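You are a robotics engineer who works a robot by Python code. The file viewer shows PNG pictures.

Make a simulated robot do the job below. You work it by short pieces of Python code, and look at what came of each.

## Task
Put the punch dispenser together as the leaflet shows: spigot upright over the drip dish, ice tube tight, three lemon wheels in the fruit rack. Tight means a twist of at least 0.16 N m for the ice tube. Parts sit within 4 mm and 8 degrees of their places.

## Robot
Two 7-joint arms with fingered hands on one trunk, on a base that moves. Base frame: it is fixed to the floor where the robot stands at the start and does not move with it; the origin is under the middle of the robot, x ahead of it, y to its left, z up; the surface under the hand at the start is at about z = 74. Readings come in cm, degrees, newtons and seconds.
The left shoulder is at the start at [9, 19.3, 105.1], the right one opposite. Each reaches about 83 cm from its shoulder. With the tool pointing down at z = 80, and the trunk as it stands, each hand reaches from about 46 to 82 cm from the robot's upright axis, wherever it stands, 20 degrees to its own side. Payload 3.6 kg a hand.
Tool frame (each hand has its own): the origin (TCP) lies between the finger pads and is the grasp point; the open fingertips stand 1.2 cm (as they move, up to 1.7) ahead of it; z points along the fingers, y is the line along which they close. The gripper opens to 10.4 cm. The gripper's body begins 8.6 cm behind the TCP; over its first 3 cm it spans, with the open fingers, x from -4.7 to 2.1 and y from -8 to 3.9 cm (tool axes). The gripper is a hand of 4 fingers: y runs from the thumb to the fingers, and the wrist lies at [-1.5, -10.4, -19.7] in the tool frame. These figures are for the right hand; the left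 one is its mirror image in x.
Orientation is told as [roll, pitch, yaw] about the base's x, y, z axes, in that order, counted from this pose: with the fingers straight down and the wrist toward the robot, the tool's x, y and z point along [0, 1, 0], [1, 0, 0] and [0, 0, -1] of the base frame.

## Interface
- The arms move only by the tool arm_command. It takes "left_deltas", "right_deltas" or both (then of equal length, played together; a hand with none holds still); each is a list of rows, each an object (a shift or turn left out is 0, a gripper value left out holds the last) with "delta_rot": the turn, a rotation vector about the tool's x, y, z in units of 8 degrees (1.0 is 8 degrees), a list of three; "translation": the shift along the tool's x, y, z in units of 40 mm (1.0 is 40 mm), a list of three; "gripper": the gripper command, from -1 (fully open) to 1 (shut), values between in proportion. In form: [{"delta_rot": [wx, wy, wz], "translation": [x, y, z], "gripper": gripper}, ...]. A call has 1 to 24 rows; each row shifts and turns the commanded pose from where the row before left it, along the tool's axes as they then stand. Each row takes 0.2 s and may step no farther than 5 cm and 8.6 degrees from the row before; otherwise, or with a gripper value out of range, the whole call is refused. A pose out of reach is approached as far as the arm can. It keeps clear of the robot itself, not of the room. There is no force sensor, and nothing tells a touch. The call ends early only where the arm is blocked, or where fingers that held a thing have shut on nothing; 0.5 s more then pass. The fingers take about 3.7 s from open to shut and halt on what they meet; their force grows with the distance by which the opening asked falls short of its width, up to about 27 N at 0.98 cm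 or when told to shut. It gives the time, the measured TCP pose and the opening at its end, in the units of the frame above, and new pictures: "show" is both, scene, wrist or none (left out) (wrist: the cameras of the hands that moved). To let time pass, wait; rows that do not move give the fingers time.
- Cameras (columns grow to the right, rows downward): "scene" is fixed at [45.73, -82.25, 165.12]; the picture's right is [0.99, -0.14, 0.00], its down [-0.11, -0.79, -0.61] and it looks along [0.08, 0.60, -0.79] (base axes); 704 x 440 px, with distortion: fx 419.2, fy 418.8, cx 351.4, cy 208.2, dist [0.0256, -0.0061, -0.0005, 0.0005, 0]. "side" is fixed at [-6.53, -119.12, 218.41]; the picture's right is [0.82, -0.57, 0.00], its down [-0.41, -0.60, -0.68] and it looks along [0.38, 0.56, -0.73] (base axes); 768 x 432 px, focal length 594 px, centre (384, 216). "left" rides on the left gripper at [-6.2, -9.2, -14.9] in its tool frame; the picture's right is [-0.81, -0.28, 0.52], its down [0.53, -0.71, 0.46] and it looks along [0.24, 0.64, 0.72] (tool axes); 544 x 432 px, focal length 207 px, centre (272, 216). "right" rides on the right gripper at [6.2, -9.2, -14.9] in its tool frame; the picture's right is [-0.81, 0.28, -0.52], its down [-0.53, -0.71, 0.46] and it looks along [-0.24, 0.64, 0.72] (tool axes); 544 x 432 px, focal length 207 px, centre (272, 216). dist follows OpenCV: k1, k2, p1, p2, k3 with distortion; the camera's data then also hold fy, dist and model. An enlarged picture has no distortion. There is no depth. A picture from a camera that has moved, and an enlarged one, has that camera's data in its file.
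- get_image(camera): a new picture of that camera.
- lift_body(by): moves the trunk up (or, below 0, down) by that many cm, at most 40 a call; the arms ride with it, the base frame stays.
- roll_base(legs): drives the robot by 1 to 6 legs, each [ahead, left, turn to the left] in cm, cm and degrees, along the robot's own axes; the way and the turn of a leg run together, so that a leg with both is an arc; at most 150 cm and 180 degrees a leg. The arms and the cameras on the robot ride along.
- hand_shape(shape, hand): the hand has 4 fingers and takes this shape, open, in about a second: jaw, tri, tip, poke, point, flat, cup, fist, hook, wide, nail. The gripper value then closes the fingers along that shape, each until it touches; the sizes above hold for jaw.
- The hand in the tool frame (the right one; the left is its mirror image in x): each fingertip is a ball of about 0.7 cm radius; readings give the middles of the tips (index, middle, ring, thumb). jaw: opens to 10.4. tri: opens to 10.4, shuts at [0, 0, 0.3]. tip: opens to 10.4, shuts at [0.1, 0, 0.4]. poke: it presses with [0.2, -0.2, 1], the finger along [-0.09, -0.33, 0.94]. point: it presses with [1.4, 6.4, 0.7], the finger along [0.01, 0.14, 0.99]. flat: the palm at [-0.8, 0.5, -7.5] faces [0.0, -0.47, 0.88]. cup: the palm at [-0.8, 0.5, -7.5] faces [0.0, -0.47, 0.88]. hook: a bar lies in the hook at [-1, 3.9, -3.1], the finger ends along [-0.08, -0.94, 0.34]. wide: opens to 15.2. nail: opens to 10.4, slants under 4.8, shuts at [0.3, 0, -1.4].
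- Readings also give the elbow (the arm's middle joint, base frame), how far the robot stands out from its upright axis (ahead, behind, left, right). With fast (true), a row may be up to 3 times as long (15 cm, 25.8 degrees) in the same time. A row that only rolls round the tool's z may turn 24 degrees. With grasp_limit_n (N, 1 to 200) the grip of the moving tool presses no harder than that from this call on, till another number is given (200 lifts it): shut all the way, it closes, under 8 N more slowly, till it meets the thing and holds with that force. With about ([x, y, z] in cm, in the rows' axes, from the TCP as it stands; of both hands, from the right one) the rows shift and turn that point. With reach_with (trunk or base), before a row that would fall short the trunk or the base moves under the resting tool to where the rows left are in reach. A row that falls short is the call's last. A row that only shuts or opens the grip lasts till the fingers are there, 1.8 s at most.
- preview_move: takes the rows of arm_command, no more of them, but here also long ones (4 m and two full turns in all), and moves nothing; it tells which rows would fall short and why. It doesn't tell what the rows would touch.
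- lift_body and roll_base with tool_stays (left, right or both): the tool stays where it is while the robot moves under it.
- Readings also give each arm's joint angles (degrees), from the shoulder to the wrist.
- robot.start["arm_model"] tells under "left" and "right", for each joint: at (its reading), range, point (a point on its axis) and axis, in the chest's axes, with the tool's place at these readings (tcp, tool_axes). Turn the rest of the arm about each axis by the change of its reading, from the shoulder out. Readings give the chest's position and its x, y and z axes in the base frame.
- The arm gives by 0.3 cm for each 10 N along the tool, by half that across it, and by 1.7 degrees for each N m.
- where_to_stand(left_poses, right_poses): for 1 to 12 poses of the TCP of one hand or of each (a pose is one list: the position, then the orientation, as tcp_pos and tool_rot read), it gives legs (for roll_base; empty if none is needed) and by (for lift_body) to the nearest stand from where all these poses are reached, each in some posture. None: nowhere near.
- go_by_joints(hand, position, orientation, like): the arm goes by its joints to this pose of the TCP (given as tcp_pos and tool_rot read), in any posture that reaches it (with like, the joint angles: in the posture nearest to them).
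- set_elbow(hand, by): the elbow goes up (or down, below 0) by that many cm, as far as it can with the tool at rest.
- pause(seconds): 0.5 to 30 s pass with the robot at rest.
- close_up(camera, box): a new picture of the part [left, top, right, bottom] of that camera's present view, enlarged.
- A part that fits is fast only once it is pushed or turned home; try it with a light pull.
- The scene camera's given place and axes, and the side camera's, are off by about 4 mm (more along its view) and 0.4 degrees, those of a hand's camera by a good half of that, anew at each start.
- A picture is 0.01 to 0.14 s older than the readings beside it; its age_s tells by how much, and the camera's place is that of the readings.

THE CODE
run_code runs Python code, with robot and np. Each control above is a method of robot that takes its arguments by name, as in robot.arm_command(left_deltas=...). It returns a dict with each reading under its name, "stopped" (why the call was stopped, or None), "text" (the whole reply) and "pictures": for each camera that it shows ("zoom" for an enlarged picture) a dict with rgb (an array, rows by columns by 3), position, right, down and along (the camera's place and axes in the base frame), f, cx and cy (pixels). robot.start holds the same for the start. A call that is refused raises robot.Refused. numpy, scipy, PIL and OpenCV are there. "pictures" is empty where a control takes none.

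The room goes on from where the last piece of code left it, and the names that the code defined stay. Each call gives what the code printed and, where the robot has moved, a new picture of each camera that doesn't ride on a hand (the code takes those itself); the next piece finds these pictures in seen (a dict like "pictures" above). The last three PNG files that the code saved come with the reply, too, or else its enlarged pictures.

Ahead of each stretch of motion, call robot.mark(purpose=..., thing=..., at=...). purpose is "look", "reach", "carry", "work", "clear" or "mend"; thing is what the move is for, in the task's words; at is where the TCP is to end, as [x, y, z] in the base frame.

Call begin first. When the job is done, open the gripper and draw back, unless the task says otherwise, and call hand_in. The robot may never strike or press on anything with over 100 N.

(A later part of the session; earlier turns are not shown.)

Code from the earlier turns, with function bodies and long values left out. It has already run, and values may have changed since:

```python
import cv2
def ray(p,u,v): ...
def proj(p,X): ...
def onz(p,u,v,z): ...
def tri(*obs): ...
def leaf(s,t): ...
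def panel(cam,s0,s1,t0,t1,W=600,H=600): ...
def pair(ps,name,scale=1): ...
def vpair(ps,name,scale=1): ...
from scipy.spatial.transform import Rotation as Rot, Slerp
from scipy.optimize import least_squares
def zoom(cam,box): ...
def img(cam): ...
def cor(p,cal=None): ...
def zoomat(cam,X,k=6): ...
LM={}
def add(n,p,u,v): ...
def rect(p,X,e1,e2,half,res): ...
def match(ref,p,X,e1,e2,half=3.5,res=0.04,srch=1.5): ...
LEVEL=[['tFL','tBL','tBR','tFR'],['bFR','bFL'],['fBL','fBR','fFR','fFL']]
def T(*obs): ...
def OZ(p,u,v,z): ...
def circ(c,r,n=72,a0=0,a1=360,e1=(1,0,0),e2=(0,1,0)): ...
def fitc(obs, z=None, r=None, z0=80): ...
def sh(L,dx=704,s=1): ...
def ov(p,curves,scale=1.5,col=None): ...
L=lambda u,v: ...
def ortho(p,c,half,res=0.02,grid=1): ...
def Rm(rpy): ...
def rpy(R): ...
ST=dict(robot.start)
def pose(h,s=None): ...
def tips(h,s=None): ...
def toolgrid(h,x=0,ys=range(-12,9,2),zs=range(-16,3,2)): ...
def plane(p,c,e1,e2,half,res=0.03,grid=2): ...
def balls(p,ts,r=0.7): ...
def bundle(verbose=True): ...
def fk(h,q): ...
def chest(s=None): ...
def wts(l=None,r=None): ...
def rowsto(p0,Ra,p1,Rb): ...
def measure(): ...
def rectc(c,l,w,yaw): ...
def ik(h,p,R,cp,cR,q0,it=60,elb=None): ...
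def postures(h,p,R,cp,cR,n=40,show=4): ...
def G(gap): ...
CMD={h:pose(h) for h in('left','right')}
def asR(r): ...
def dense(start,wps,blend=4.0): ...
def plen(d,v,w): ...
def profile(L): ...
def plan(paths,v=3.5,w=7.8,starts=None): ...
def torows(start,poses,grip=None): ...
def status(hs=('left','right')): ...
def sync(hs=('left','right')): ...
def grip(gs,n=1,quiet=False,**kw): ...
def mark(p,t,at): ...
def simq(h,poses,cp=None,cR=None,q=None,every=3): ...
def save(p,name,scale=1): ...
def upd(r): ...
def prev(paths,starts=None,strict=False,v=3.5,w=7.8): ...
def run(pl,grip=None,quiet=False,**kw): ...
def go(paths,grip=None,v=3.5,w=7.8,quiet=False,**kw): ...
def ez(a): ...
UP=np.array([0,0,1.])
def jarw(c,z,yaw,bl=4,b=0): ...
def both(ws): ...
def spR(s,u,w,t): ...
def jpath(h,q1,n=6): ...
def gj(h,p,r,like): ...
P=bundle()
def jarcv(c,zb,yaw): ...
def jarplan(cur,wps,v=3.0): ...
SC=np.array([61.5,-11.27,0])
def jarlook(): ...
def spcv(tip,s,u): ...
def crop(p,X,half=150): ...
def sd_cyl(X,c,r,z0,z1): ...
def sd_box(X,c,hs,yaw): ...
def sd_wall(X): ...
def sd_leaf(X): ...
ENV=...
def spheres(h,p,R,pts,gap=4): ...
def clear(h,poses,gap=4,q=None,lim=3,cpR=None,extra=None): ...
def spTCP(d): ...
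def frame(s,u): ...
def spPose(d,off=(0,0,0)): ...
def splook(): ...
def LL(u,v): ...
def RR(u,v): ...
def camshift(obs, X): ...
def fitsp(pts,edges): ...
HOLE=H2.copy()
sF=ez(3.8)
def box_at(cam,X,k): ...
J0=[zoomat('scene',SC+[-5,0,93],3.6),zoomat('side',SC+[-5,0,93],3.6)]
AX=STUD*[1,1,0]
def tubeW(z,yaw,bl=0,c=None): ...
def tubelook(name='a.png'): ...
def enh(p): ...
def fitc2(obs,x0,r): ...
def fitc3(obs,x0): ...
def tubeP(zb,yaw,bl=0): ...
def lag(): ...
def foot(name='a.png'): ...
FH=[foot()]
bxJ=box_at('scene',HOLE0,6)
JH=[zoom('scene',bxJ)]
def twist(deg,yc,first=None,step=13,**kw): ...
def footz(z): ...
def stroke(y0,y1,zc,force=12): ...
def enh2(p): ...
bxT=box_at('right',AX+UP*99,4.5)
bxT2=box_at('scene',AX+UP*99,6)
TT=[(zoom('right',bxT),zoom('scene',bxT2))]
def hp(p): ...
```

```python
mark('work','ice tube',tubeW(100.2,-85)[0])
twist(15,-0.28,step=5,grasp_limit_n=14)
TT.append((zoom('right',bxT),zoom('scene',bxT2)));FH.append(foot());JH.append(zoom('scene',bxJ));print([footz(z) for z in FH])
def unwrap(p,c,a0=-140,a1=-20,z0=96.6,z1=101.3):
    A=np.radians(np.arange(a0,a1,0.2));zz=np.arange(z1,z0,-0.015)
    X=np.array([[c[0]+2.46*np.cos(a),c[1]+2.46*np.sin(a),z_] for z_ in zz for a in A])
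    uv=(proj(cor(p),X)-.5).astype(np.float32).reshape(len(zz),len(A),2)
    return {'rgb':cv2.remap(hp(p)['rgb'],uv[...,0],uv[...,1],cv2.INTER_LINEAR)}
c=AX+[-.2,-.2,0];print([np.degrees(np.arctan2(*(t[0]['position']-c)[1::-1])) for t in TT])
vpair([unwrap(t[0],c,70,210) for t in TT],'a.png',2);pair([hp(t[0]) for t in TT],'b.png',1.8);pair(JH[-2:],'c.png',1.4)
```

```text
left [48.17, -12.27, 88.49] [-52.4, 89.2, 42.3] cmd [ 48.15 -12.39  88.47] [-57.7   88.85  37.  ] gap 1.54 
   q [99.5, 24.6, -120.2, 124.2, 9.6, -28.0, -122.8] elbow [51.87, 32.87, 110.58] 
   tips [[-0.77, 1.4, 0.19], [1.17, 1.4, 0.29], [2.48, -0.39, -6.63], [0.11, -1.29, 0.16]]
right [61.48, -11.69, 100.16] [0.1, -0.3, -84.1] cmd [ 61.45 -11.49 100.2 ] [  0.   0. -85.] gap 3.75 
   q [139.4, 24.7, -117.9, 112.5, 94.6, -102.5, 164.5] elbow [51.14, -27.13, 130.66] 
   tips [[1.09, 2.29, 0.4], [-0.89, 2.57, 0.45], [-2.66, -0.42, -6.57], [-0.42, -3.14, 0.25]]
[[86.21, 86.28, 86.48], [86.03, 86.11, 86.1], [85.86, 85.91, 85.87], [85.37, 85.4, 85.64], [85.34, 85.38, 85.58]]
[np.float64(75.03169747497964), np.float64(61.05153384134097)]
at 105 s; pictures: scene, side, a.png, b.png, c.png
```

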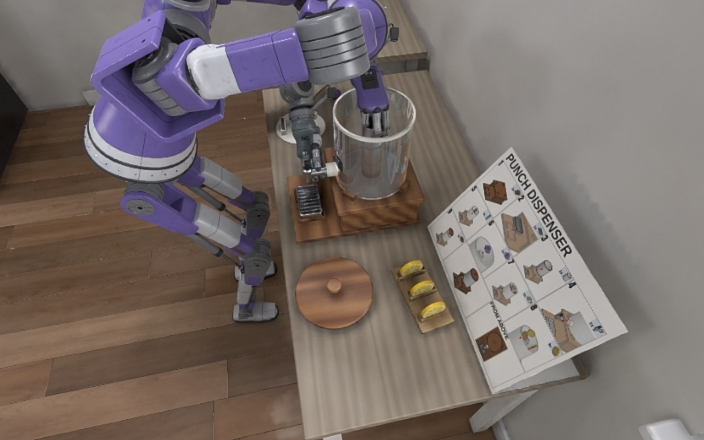

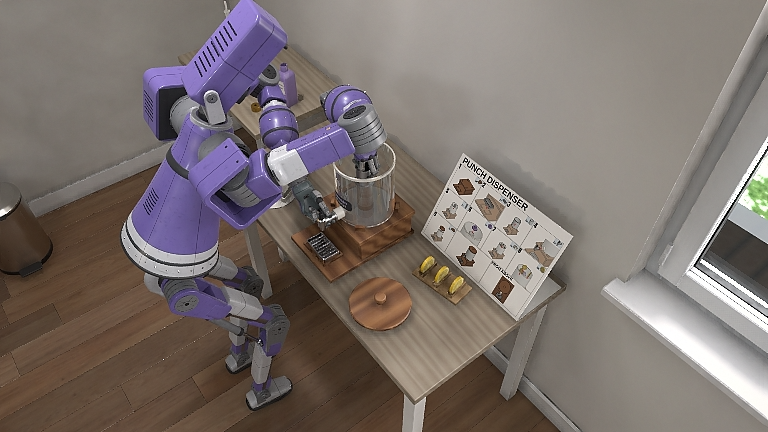

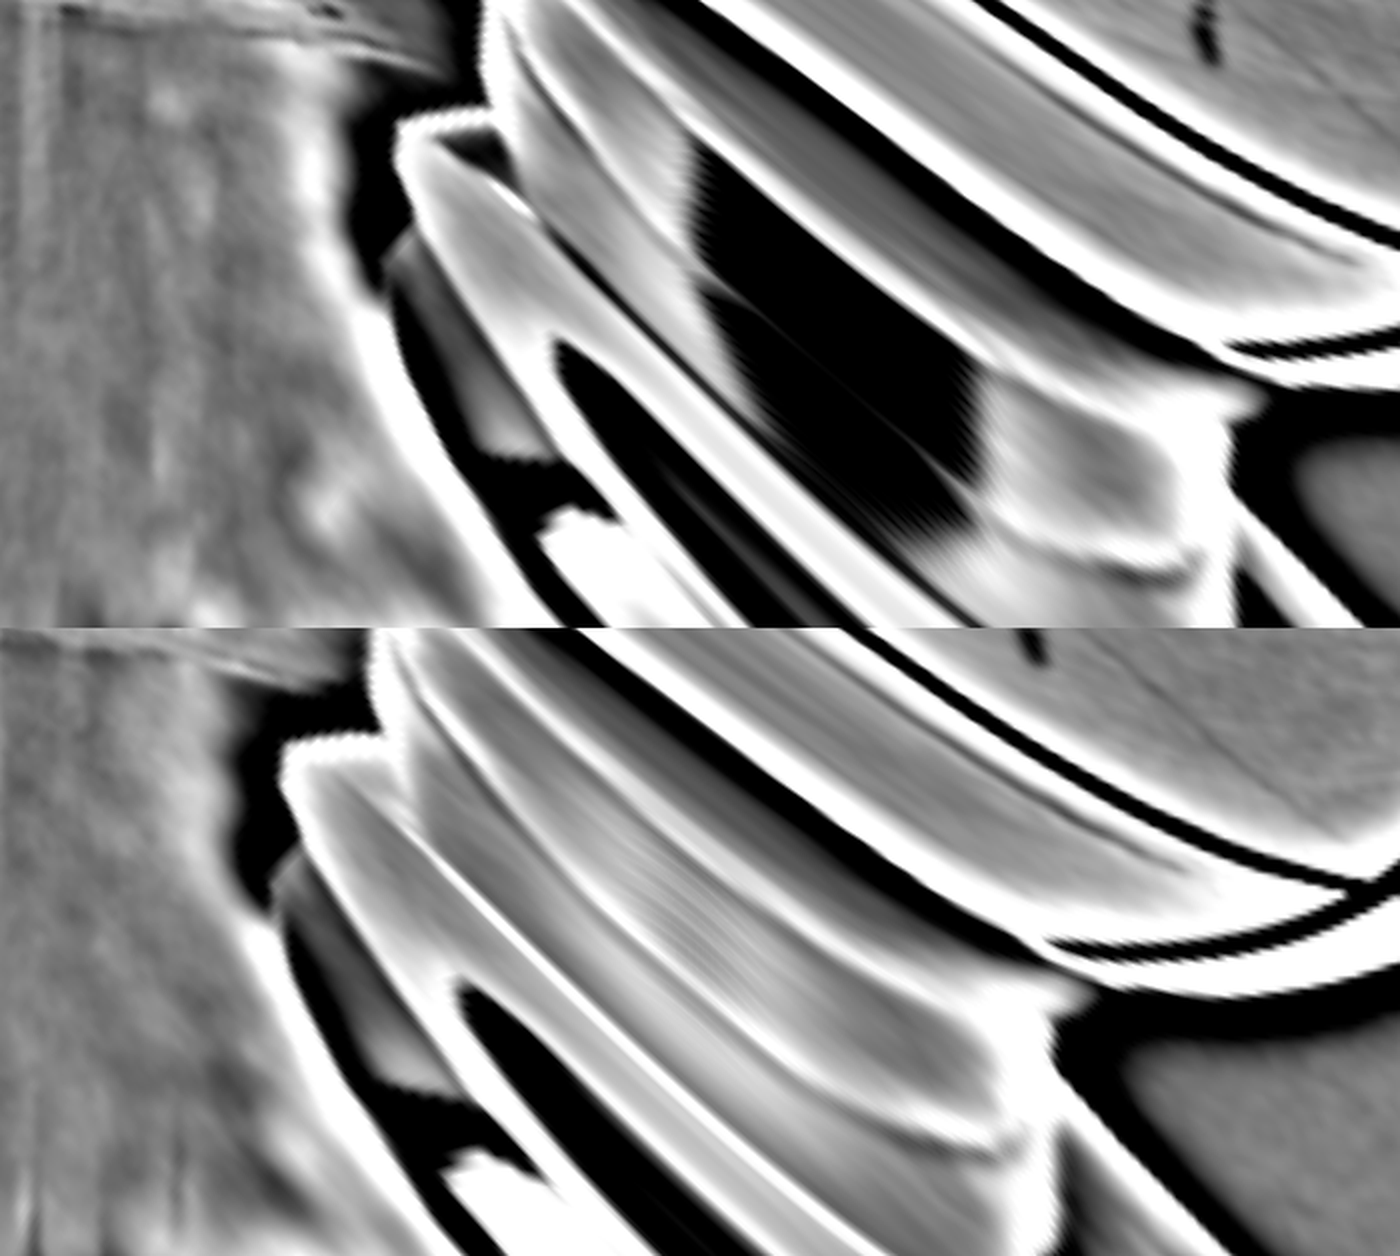

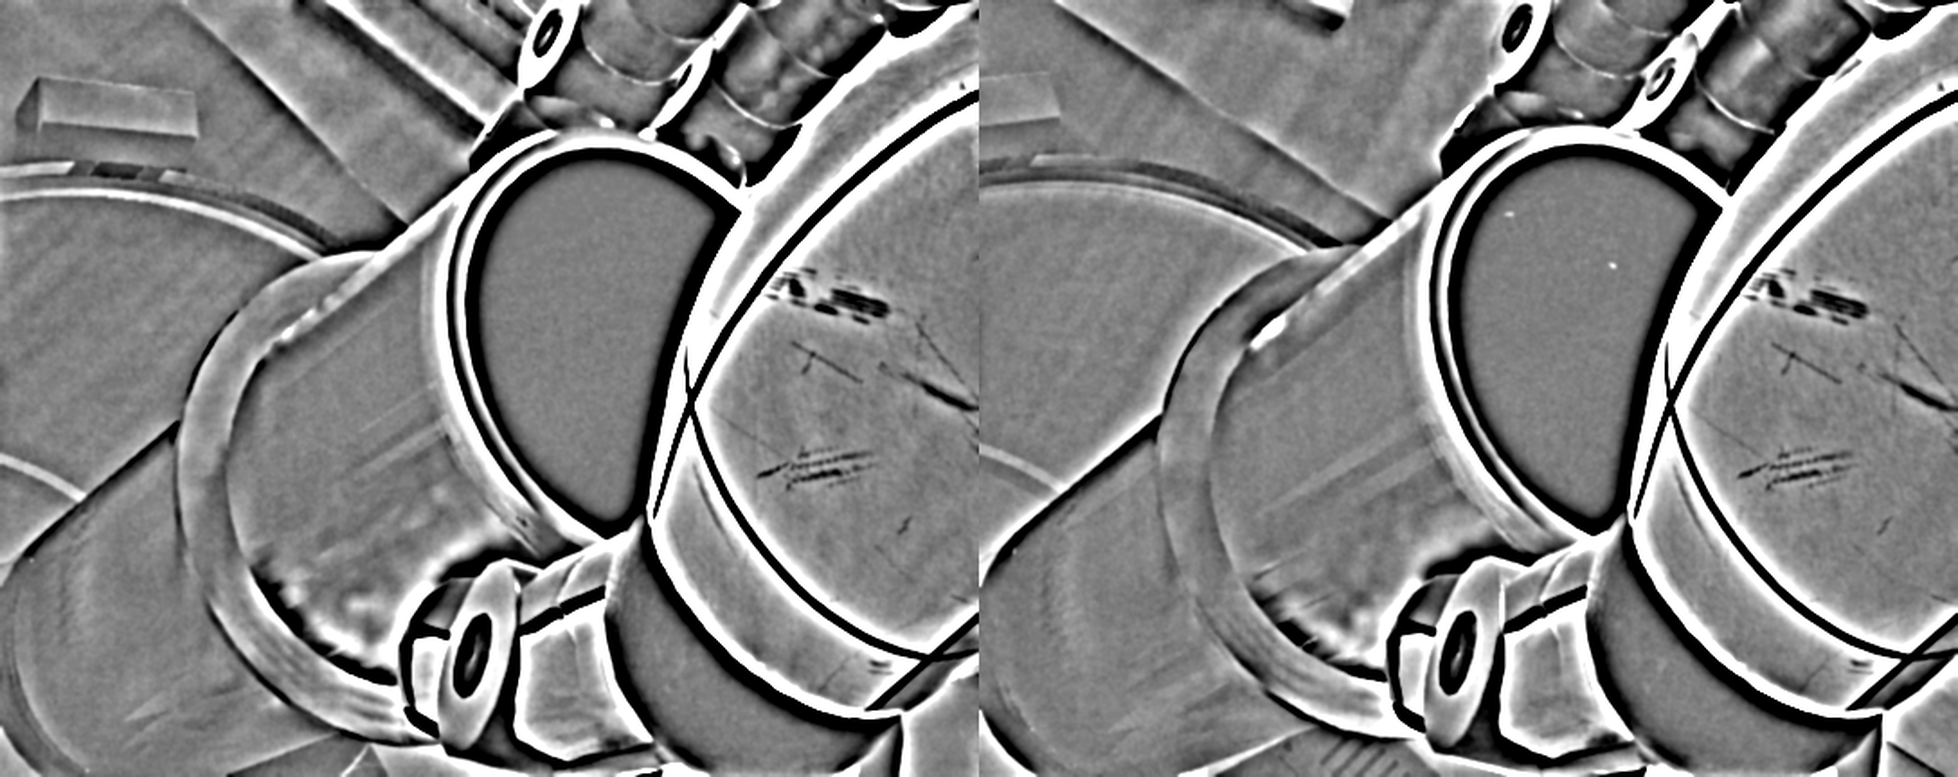

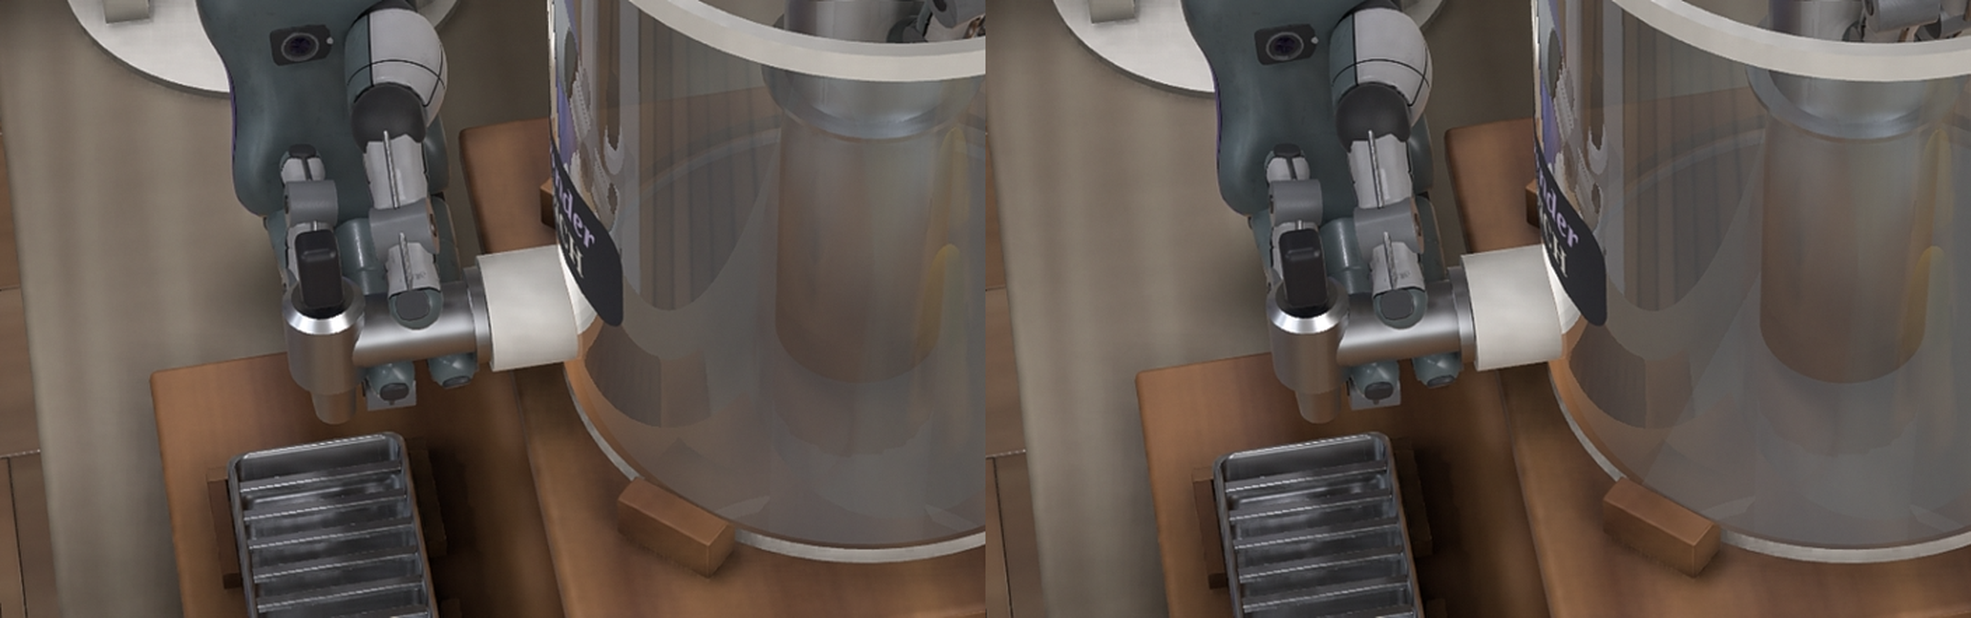

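```python
p0,Rr=CMD['right'];WAIT=np.array([61,-41,96])
W=[(p0+UP*8.5,[0,0,-55],2),([61,-27,108],[0,0,30],6),(WAIT,[0,0,90])]
ENV['tubeIn']=lambda X:sd_cyl(X,AX,2.46,85,101.6)
pl=prev({'right':W},strict=True,w=8.4);clear('right',pl['right'],6.2)
mark('clear','ice tube',WAIT)
grip({'right':G(6.2)})
run(pl)
J2=[zoomat('scene',AX+UP*103,5.5),zoomat('side',AX+UP*103,6),zoomat('scene',SC+[-5,0,87],5),zoomat('side',SC+[-5,0,87],5)]
cv=[circ(AX+UP*105,9.1),circ(AX+UP*101.6,2.19)]
pair([ov(p,cv,1.35) for p in J2[:2]],'a.png');pair([ov(p,[np.array([P[n] for n in LEVEL[0]+['tFL']]),circ(AX+UP*85,9)],1.35) for p in J2[2:]],'b.png')
```

```text
23 rows: ['every row is in reach']
right clear {'jar': (1.5, 'finger', 0), 'tubeIn': (0.3, 'tip', 0)} end q [ 135.   74. -125.   70.  138.  -83. -103.] elb [ 35. -46. 122.]
right [61.29, -11.5, 100.21] [-0.3, 0.2, -84.8] cmd [ 61.45 -11.49 100.2 ] [  0.   0. -85.] gap 6.2 
   q [139.3, 24.8, -117.7, 112.3, 95.2, -102.4, 164.8] elbow [51.14, -27.13, 130.66] 
   tips [[0.86, 3.85, 0.36], [-0.9, 3.85, 0.39], [-2.53, -0.73, -5.58], [0.05, -3.91, 0.4]]
right [60.98, -40.95, 95.99] [-0.3, -0.4, 90.0] cmd [ 61. -41.  96.] [ 0.  0. 90.] gap 6.2 
   q [128.0, 74.7, -115.5, 70.3, 135.1, -84.3, -101.7] elbow [34.44, -45.66, 121.07] 
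   tips [[0.9, 3.82, 0.45], [-0.9, 3.85, 0.39], [-2.53, -0.73, -5.58], [0.05, -3.91, 0.4]]
at 111 s; pictures: scene, side, a.png, b.png
```

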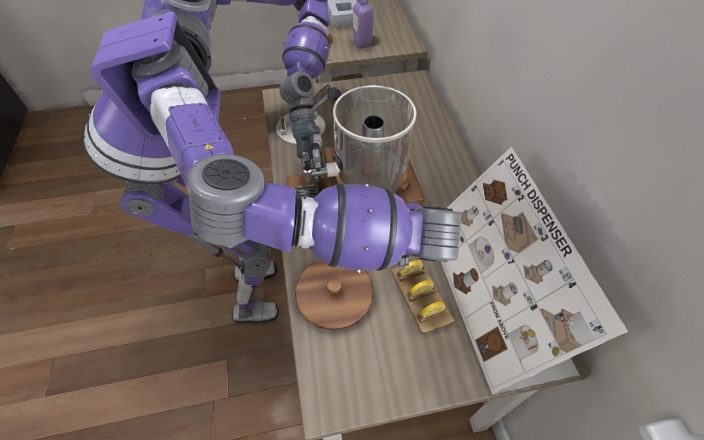

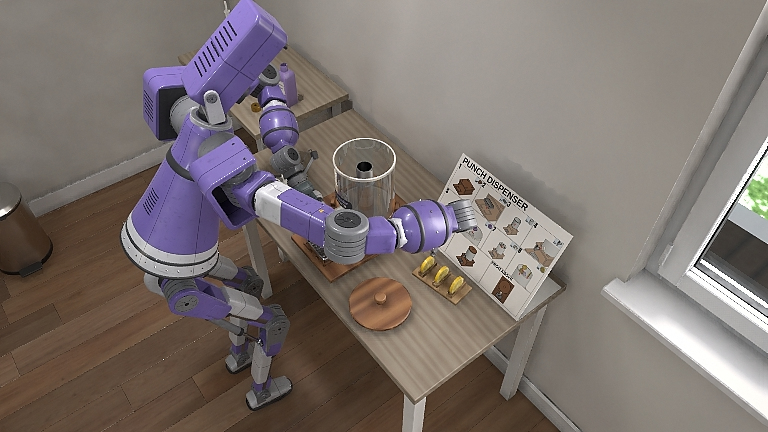

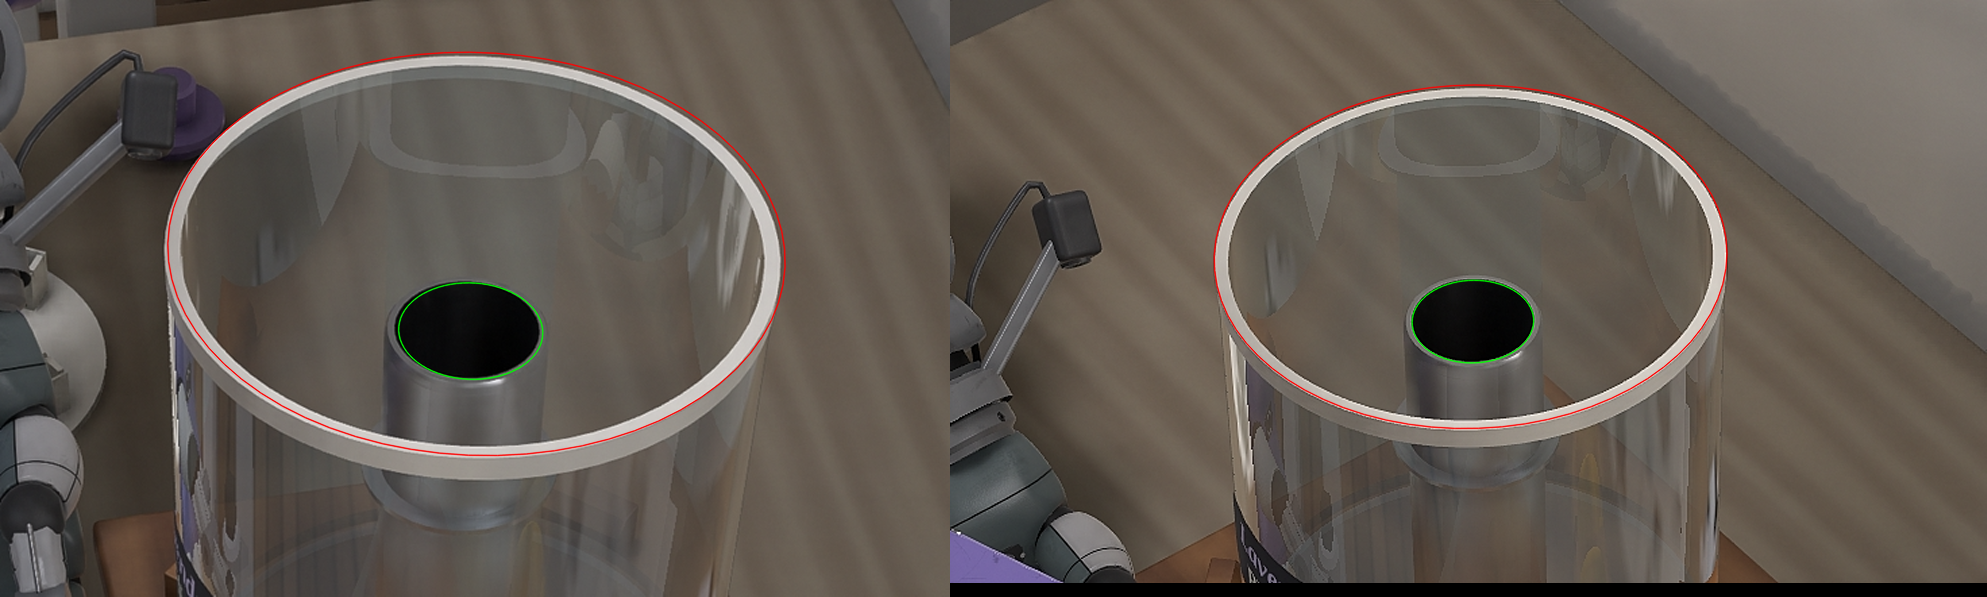

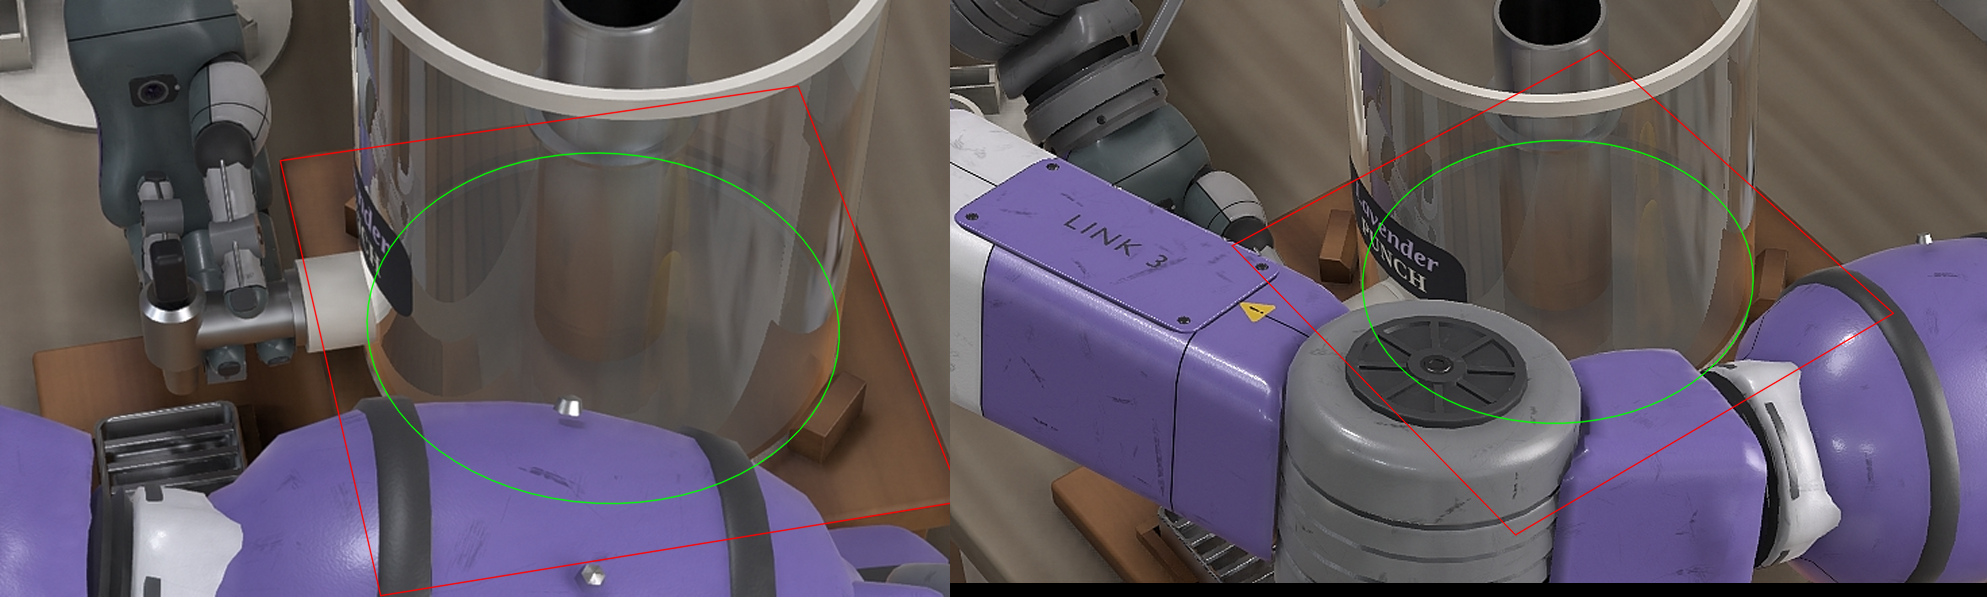

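```python
def edgepts(p,c,r,sign,arc=(0,360),rng=0.45,n=60,keep=0.7):
    q=cor(p);g=cv2.GaussianBlur(cv2.cvtColor(p['rgb'],cv2.COLOR_RGB2GRAY).astype(np.float32),(0,0),0.7);out=[]
    rs=np.arange(r-rng,r+rng,0.01)
    for a in np.linspace(*arc,n,endpoint=False):
        uv=proj(q,np.array(c)+np.outer(rs,ez(a)));u=(uv-.5).astype(np.float32)
        if u.min()<1 or u[:,0].max()>g.shape[1]-2 or u[:,1].max()>g.shape[0]-2: continue
        v=cv2.remap(g,u[None,:,0],u[None,:,1],cv2.INTER_CUBIC)[0];d=np.convolve(np.gradient(v)*sign,np.hanning(11),'same');i=d.argmax();out.append((d[i],tuple(uv[i])))
    out.sort(reverse=True);return [o[1] for o in out[:int(len(out)*keep)]]
def autocirc(ps,c,r,sign,z=None,**kw):
    obs=[(p,edgepts(p,c,r,sign,**kw)) for p in ps]
    R=[ray(cor(p),u,v) for p,L in obs for u,v in L];O=np.array([a for a,b in R]);D=np.array([b for a,b in R])
    def f(x):
        q=O+D*(((z or x[2])-O[:,2])/D[:,2])[:,None];return np.hypot(q[:,0]-x[0],q[:,1]-x[1])-x[3]
    s=least_squares(f,[*c,r],loss='cauchy',f_scale=0.03);x=s.x;x[2]=z or x[2];print([p['cam'] for p in ps],x,'med',np.median(abs(s.fun)).round(3));return x
zr=zoomat('right',AX+UP*102,3)
tt=autocirc(J2[:2],AX+UP*101.6,2.19,1,rng=0.25,keep=0.9);rr=autocirc(J2[:2],AX+UP*105,8.55,1,rng=0.3,keep=1)
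autocirc(J0,AX+UP*105,8.55,1,rng=0.3,keep=1)
print(np.mean([P[n] for n in LEVEL[0]],0),np.mean([OZ(*LM[n][0],84.9) for n in LEVEL[0]],0))
zz=zoomat('right',SC+[-5,0,86],2.6)
pair([ov(zr,[circ(tt[:3],2.44),circ(rr[:3],9.1)],1.7),ov(zz,[],1.7)],'a.png')
```

```text
['scene', 'side'] [ 61.26 -11.47 101.92   2.19] med 0.016
['scene', 'side'] [ 61.27 -11.43 105.1    8.58] med 0.017
['scene', 'side'] [ 61.43 -11.29 105.12   8.58] med 0.014
[ 61.49 -11.28  84.89] [ 61.56 -11.25  84.9 ]
at 111 s; pictures: a.png
```

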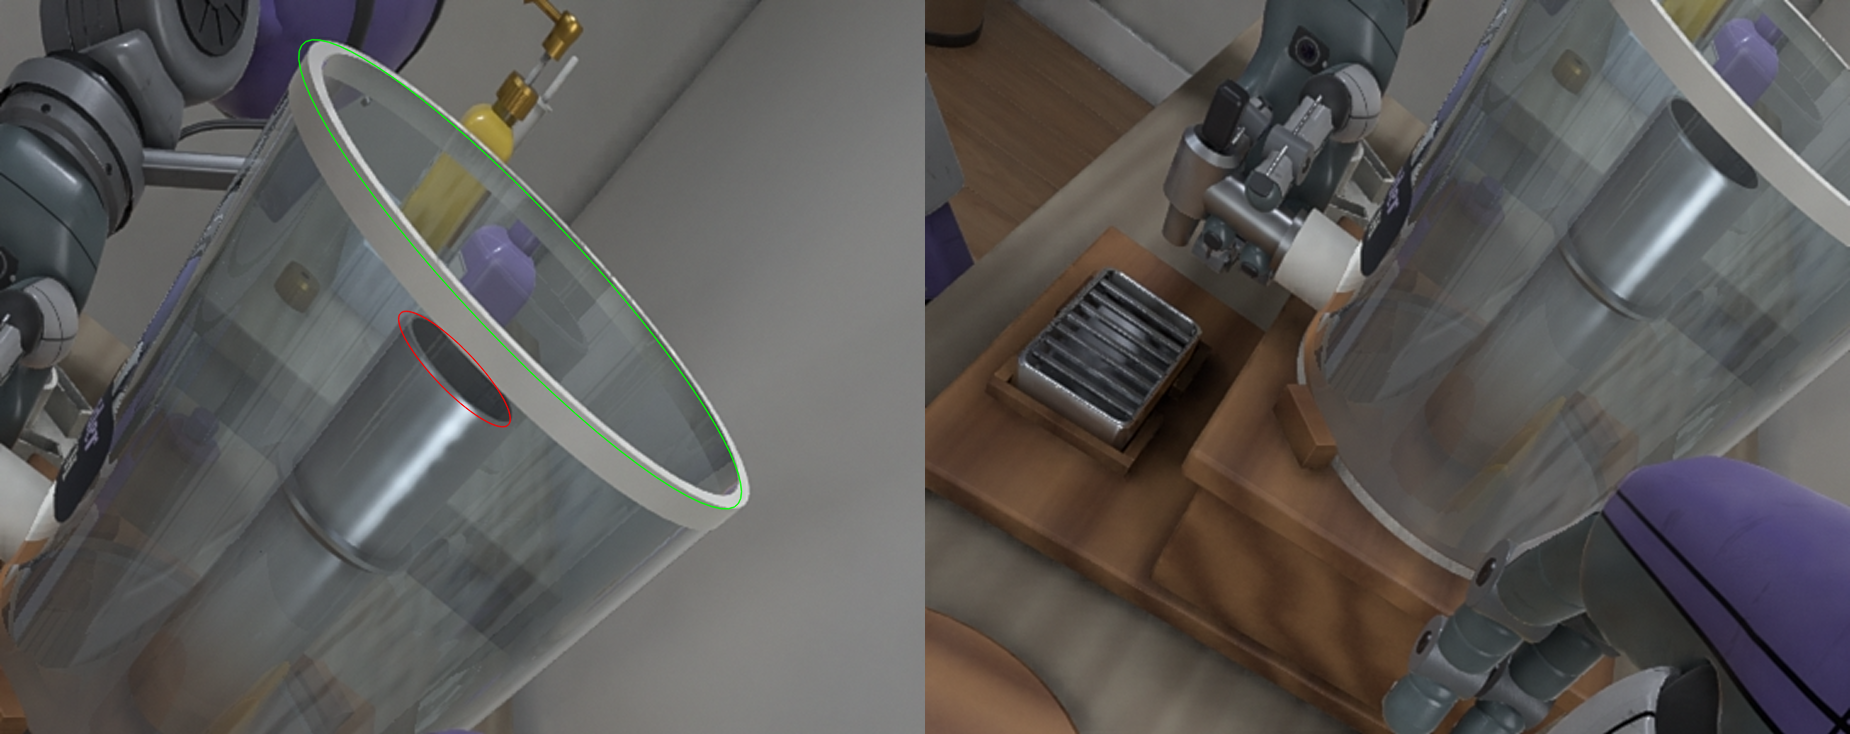

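```python
p0,Rl=CMD['left'];mark('work','jar',p0+[0.36,0.07,0])
go({'left':[(p0+[0.36,0.07,0],Rl)]},v=0.25,quiet=True)
def jarmeas():
    J=[zoomat('scene',AX+UP*103,5.5),zoomat('side',AX+UP*103,6)]
    return autocirc(J,AX+UP*101.9,2.19,1,rng=0.3,keep=0.9),autocirc(J,AX+UP*105.1,8.58,1,rng=0.35,keep=1)
jarmeas()
CAP=np.array([56.88,35.15,77.1]);p0,Rl=CMD['left']
W=[(p0-4.5*Rl[:,2]+[-0.3,0,0],Rl,2),([51,5,87],Rot.from_rotvec(0.45*Rot.from_matrix(Rm([0,0,-100])@Rl.T).as_rotvec()).as_matrix()@Rl,5),(CAP+[0,-3,9],[0,0,-90],4),(CAP+UP*3.2,[0,0,-90])]
pl=prev({'left':W});clear('left',pl['left'],4.5);simq('left',pl['left'],every=2)
```

```text
3 rows: ['every row is in reach']
['scene', 'side'] [ 61.32 -11.46 101.91   2.19] med 0.016
['scene', 'side'] [ 61.33 -11.44 105.1    8.58] med 0.015
27 rows: ['every row is in reach']
left clear {'jar': (2.4, 'tip', 0), 'stand': (0.4, 'palm', 0)} end q [ 104.   72. -114.   91.  132.  -51.  -98.] elb [ 35.  51. 117.]
0 [ 48. -11.  88.] [ 100.   27. -121.  125.    9.  -27. -123.] elb [ 51.  34. 111.] wr [45.  8. 99.] 
2 [48. -6. 88.] [  99.   37. -122.  131.   10.  -27. -120.] elb [ 49.  39. 111.] wr [44. 13. 99.] 
4 [49. -4. 88.] [  97.   41. -119.  134.   15.  -30. -113.] elb [ 47.  41. 111.] wr [ 43.  14. 100.] 
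6 [50. -1. 88.] [  96.   46. -117.  136.   21.  -32. -106.] elb [ 46.  43. 111.] wr [ 43.  16. 101.] 
8 [50.  2. 87.] [  96.   50. -115.  138.   28.  -34.  -98.] elb [ 44.  44. 111.] wr [ 43.  17. 102.] 
10 [51.  4. 87.] [  97.   54. -113.  139.   37.  -34.  -91.] elb [ 43.  46. 113.] wr [ 44.  18. 103.] 
12 [52.  8. 87.] [ 100.   59. -113.  138.   48.  -33.  -87.] elb [ 41.  47. 114.] wr [ 45.  21. 104.] 
14 [52. 12. 87.] [ 105.   64. -115.  136.   63.  -32.  -87.] elb [ 39.  49. 116.] wr [ 47.  24. 105.] 
16 [53. 16. 87.] [ 109.   69. -116.  133.   80.  -32.  -90.] elb [ 37.  50. 117.] wr [ 49.  27. 106.] 
18 [54. 20. 86.] [ 111.   73. -115.  127.   96.  -36.  -92.] elb [ 35.  51. 118.] wr [ 51.  30. 106.] 
20 [55. 24. 86.] [ 112.   76. -114.  120.  108.  -42.  -91.] elb [ 34.  52. 118.] wr [ 54.  34. 106.] 
22 [56. 28. 86.] [ 112.   76. -113.  111.  118.  -48.  -88.] elb [ 34.  52. 118.] wr [ 56.  39. 106.] 
24 [57. 33. 84.] [ 109.   75. -113.   98.  127.  -53.  -90.] elb [ 34.  52. 118.] wr [ 58.  44. 104.] 
26 [57. 35. 80.] [ 104.   72. -114.   91.  132.  -51.  -98.] elb [ 35.  51. 117.] wr [ 58.  46. 100.]
at 112 s; pictures: scene, side, 414_zoom.png, 415_zoom.png
```

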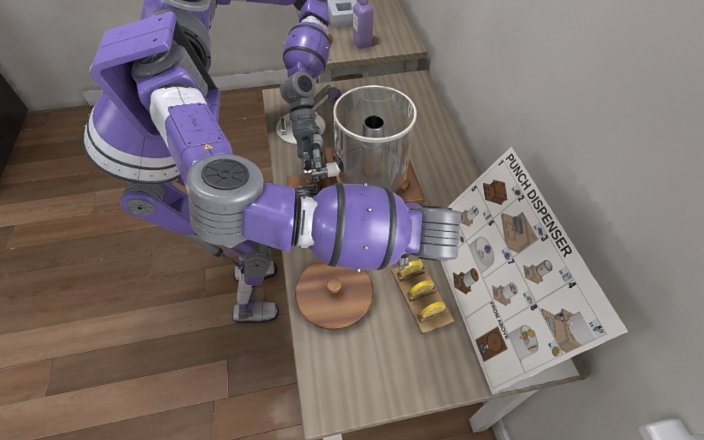

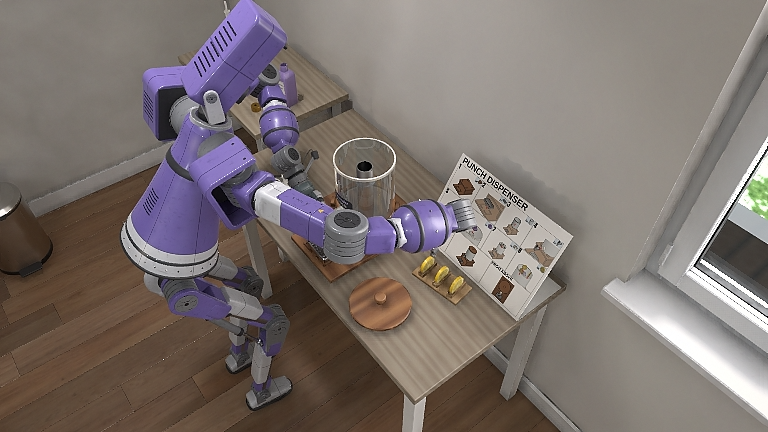

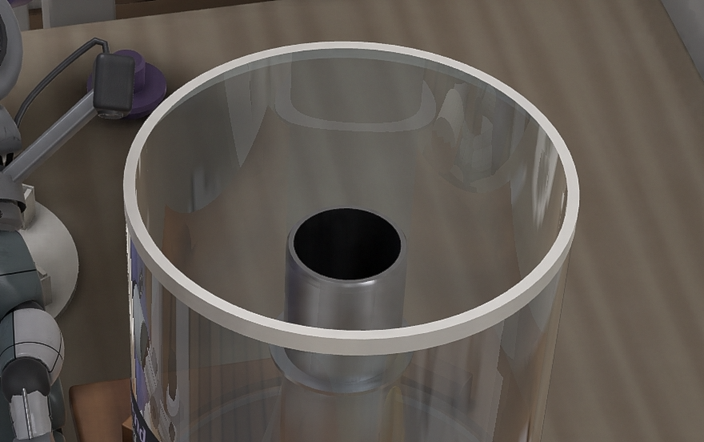

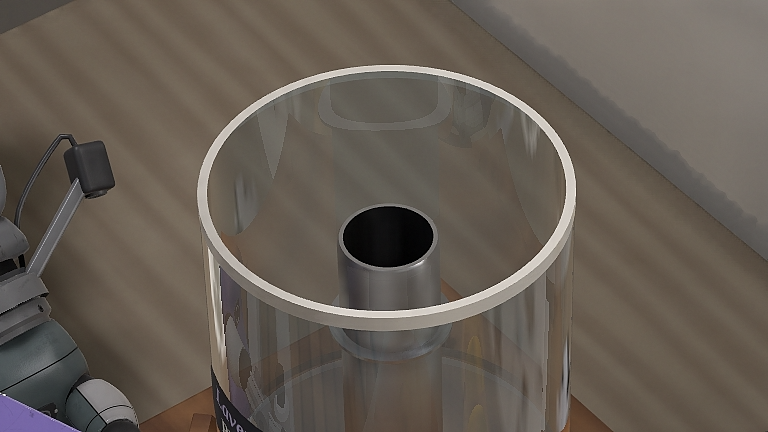

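```python
run({'left':[(p0+[0.14,0.02,0],Rl)]*2+[(p0+[-0.2,0,0],Rl),(p0+[-0.4,0,0],Rl),(p0+[-0.4,0,0],Rl)]+[(p0+[-0.4,0,0]-d*Rl[:,2],Rl) for d in(0.5,1.8,3.5,4.8)]},{'left':{3:G(4.6)}},quiet=True)
mark('reach','ice tube cap',CAP-UP*0.4)
go({'left':W[1:]},w=8.5)
tt,rr=jarmeas()
z=[zoomat('left',CAP,3.5),zoomat('scene',CAP+UP*2,6),zoomat('side',CAP+UP*2,6)]
def capcv(top): return [circ(top,0.97),circ(top-UP*1.75,2.45),circ(top-UP*3.1,2.1)]
pair([ov(p,capcv(CAP)[:2]+balls(p,tips('left')),1.2) for p in z],'a.png')
zz=[zoomat('right',HOLE-2.5*sF,6),zoomat('scene',HOLE-2.5*sF,6)];pair(zz,'b.png',1.5)
```

```text
24 rows: ['every row is in reach']
left [56.94, 35.14, 80.21] [0.1, 0.1, -90.1] cmd [56.88 35.15 80.3 ] [  0.   0. -90.] gap 4.57 
   q [102.9, 72.5, -112.1, 90.7, 130.8, -51.7, -97.7] elbow [35.43, 51.02, 116.43] 
   tips [[-0.87, 2.99, 0.41], [0.88, 3.03, 0.42], [2.52, -0.64, -5.56], [0.03, -3.1, 0.31]]
['scene', 'side'] [ 61.33 -11.45 101.91   2.19] med 0.015
['scene', 'side'] [ 61.34 -11.42 105.1    8.58] med 0.018
at 120 s; pictures: scene, side, a.png, b.png
```

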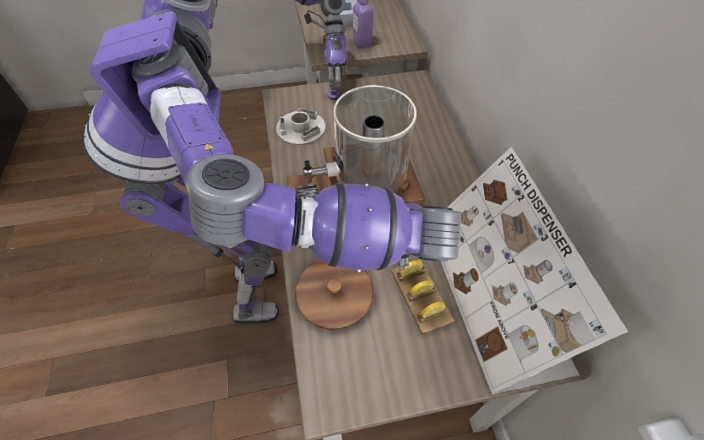

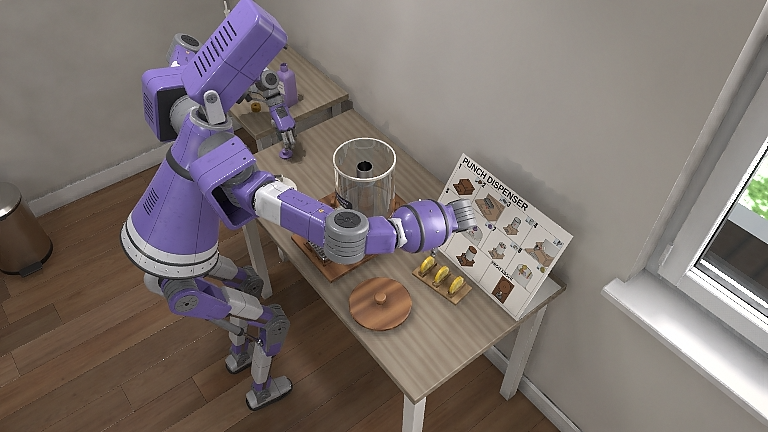

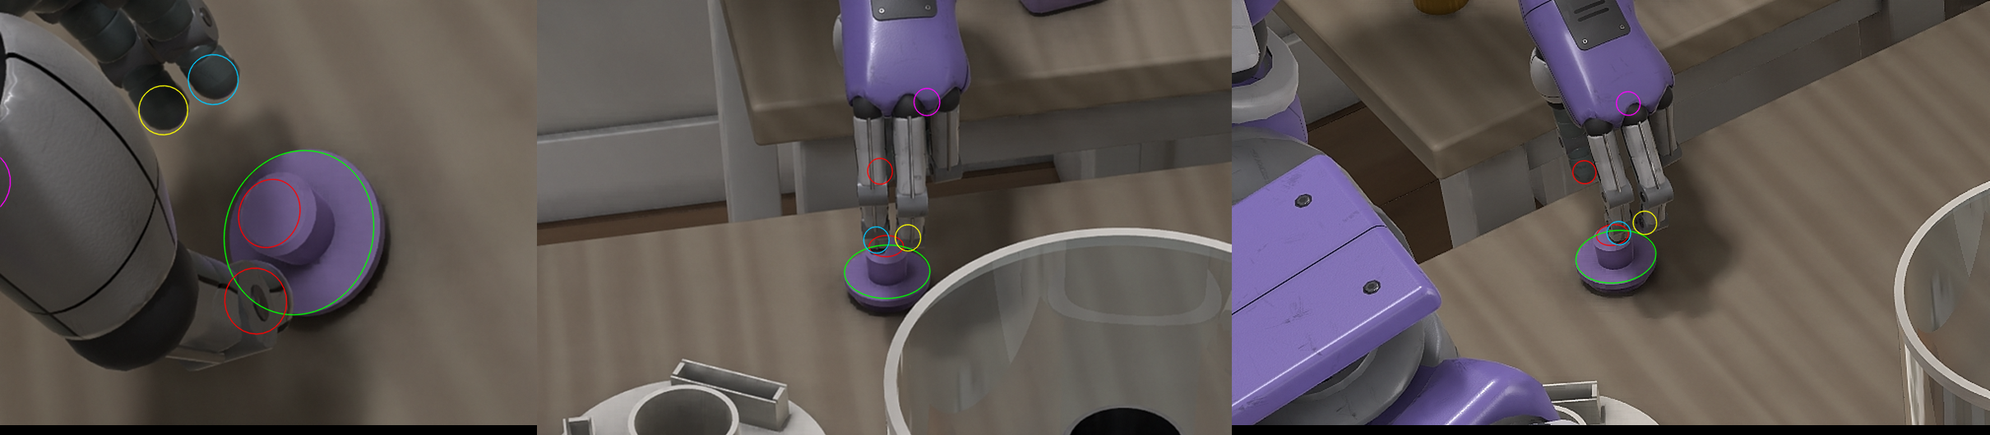

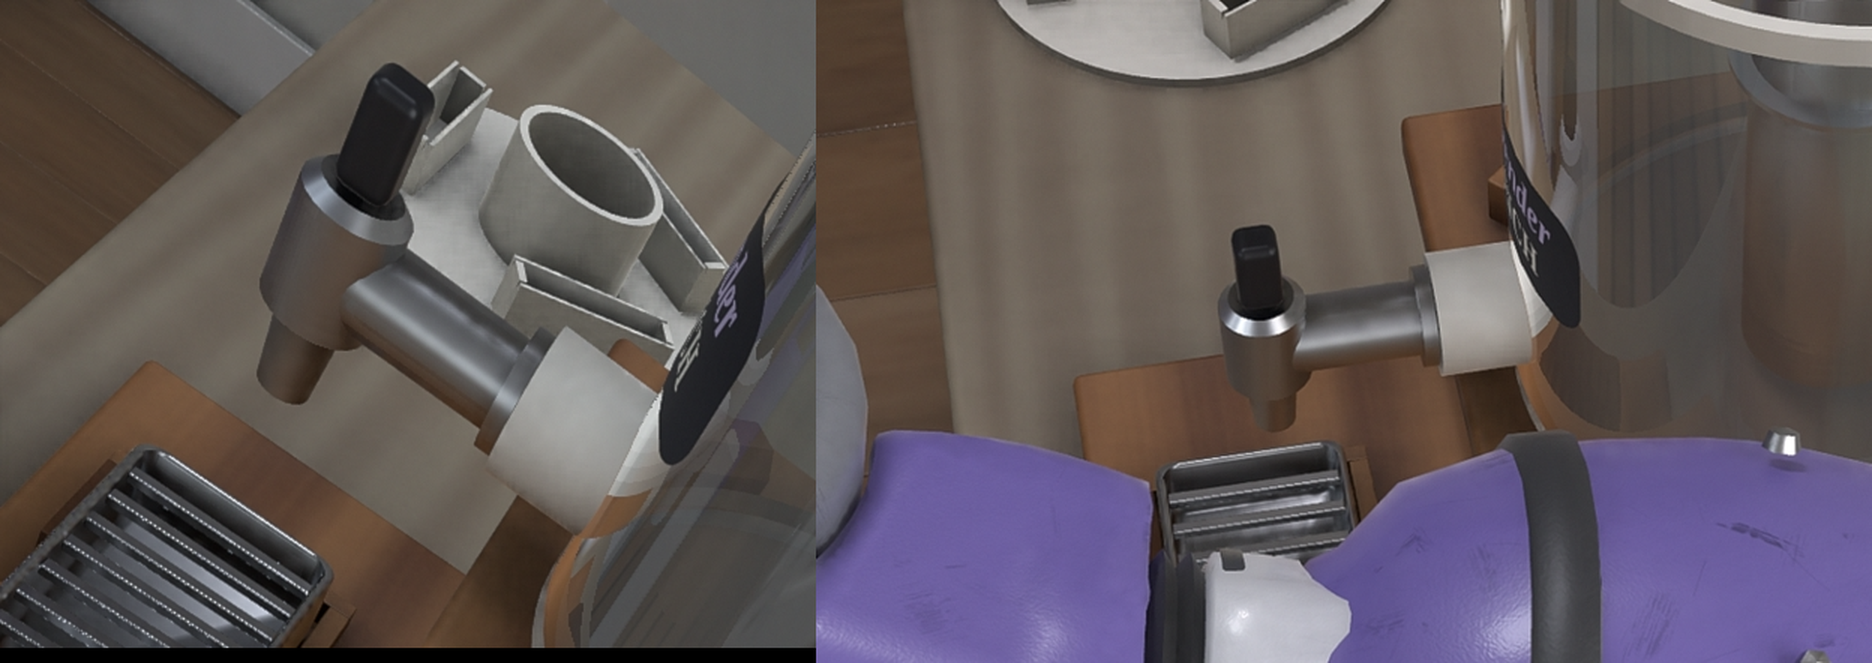

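```python
AX=np.array([61.33,-11.44,0])
go({'left':[([56.88,35.03,76.55],[0,0,-90])]},v=2,quiet=True)
grip({'left':1},grasp_limit_n=14)
bxC=box_at('left',CAP,4);c0=zoom('left',bxC);CG=pose('left')
assert 1.0<ST['left_finger_gap']<2.4
p0,Rl=CMD['left']
W=[(p0+UP*14,Rl,8),(AX+[-2,17,111],[0,0,-80],8),(AX+[0,-.15,110.5],[0,0,-80],2.5),(AX+[0,-.15,105.4],[0,0,-80])]
pl=prev({'left':W},strict=True,v=4.2);clear('left',pl['left'],2,extra=[(0,0,0.6,2.5)],lim=4)
mark('carry','ice tube cap',AX+UP*103.6)
run(pl)
c1=zoom('left',bxC);pair([c0,c1],'c.png',1.5)
def caplook():
    z=[zoomat('left',AX+UP*103.5,4),zoomat('right',AX+UP*103,6),zoomat('scene',AX+UP*103,6),zoomat('side',AX+UP*103,6)]
    z[2]=crop(z[2],AX+UP*103,120);z[3]=crop(z[3],AX+UP*103,120)
    pair(z[:2],'a.png',1.8);pair(z[2:],'b.png',4);return z
z=caplook()
```

```text
4 rows: ['every row is in reach']
left [56.93, 35.06, 76.55] [0.0, 0.2, -90.1] cmd [56.88 35.03 76.55] [  0.   0. -90.] gap 1.5 
   q [96.8, 68.9, -111.0, 85.8, 133.4, -48.7, -102.5] elbow [36.31, 50.23, 114.52] 
   tips [[-0.95, 1.28, 0.34], [0.95, 1.3, 0.32], [2.52, -0.75, -5.98], [-0.03, -1.64, 0.3]]
19 rows: ['every row is in reach']
left clear {'table': (1.0, 'held', 0), 'jar': (2.7, 'held', 14), 'tubeIn': (0.7, 'held', 18)} end q [ 134.   13. -103.   97.  107.  -43.    0.] elb [ 53.  27. 129.]
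left [61.31, -11.76, 105.51] [0.0, 0.0, -80.0] cmd [ 61.33 -11.59 105.4 ] [  0.   0. -80.] gap 1.43 
   q [134.1, 13.0, -102.6, 96.6, 107.2, -43.1, 0.2] elbow [53.28, 26.58, 129.21] 
   tips [[-0.95, 1.28, 0.34], [0.87, 1.27, 0.38], [2.5, -0.37, -6.6], [-0.03, -1.64, 0.3]]
at 127 s; pictures: scene, side, c.png, a.png, b.png
```

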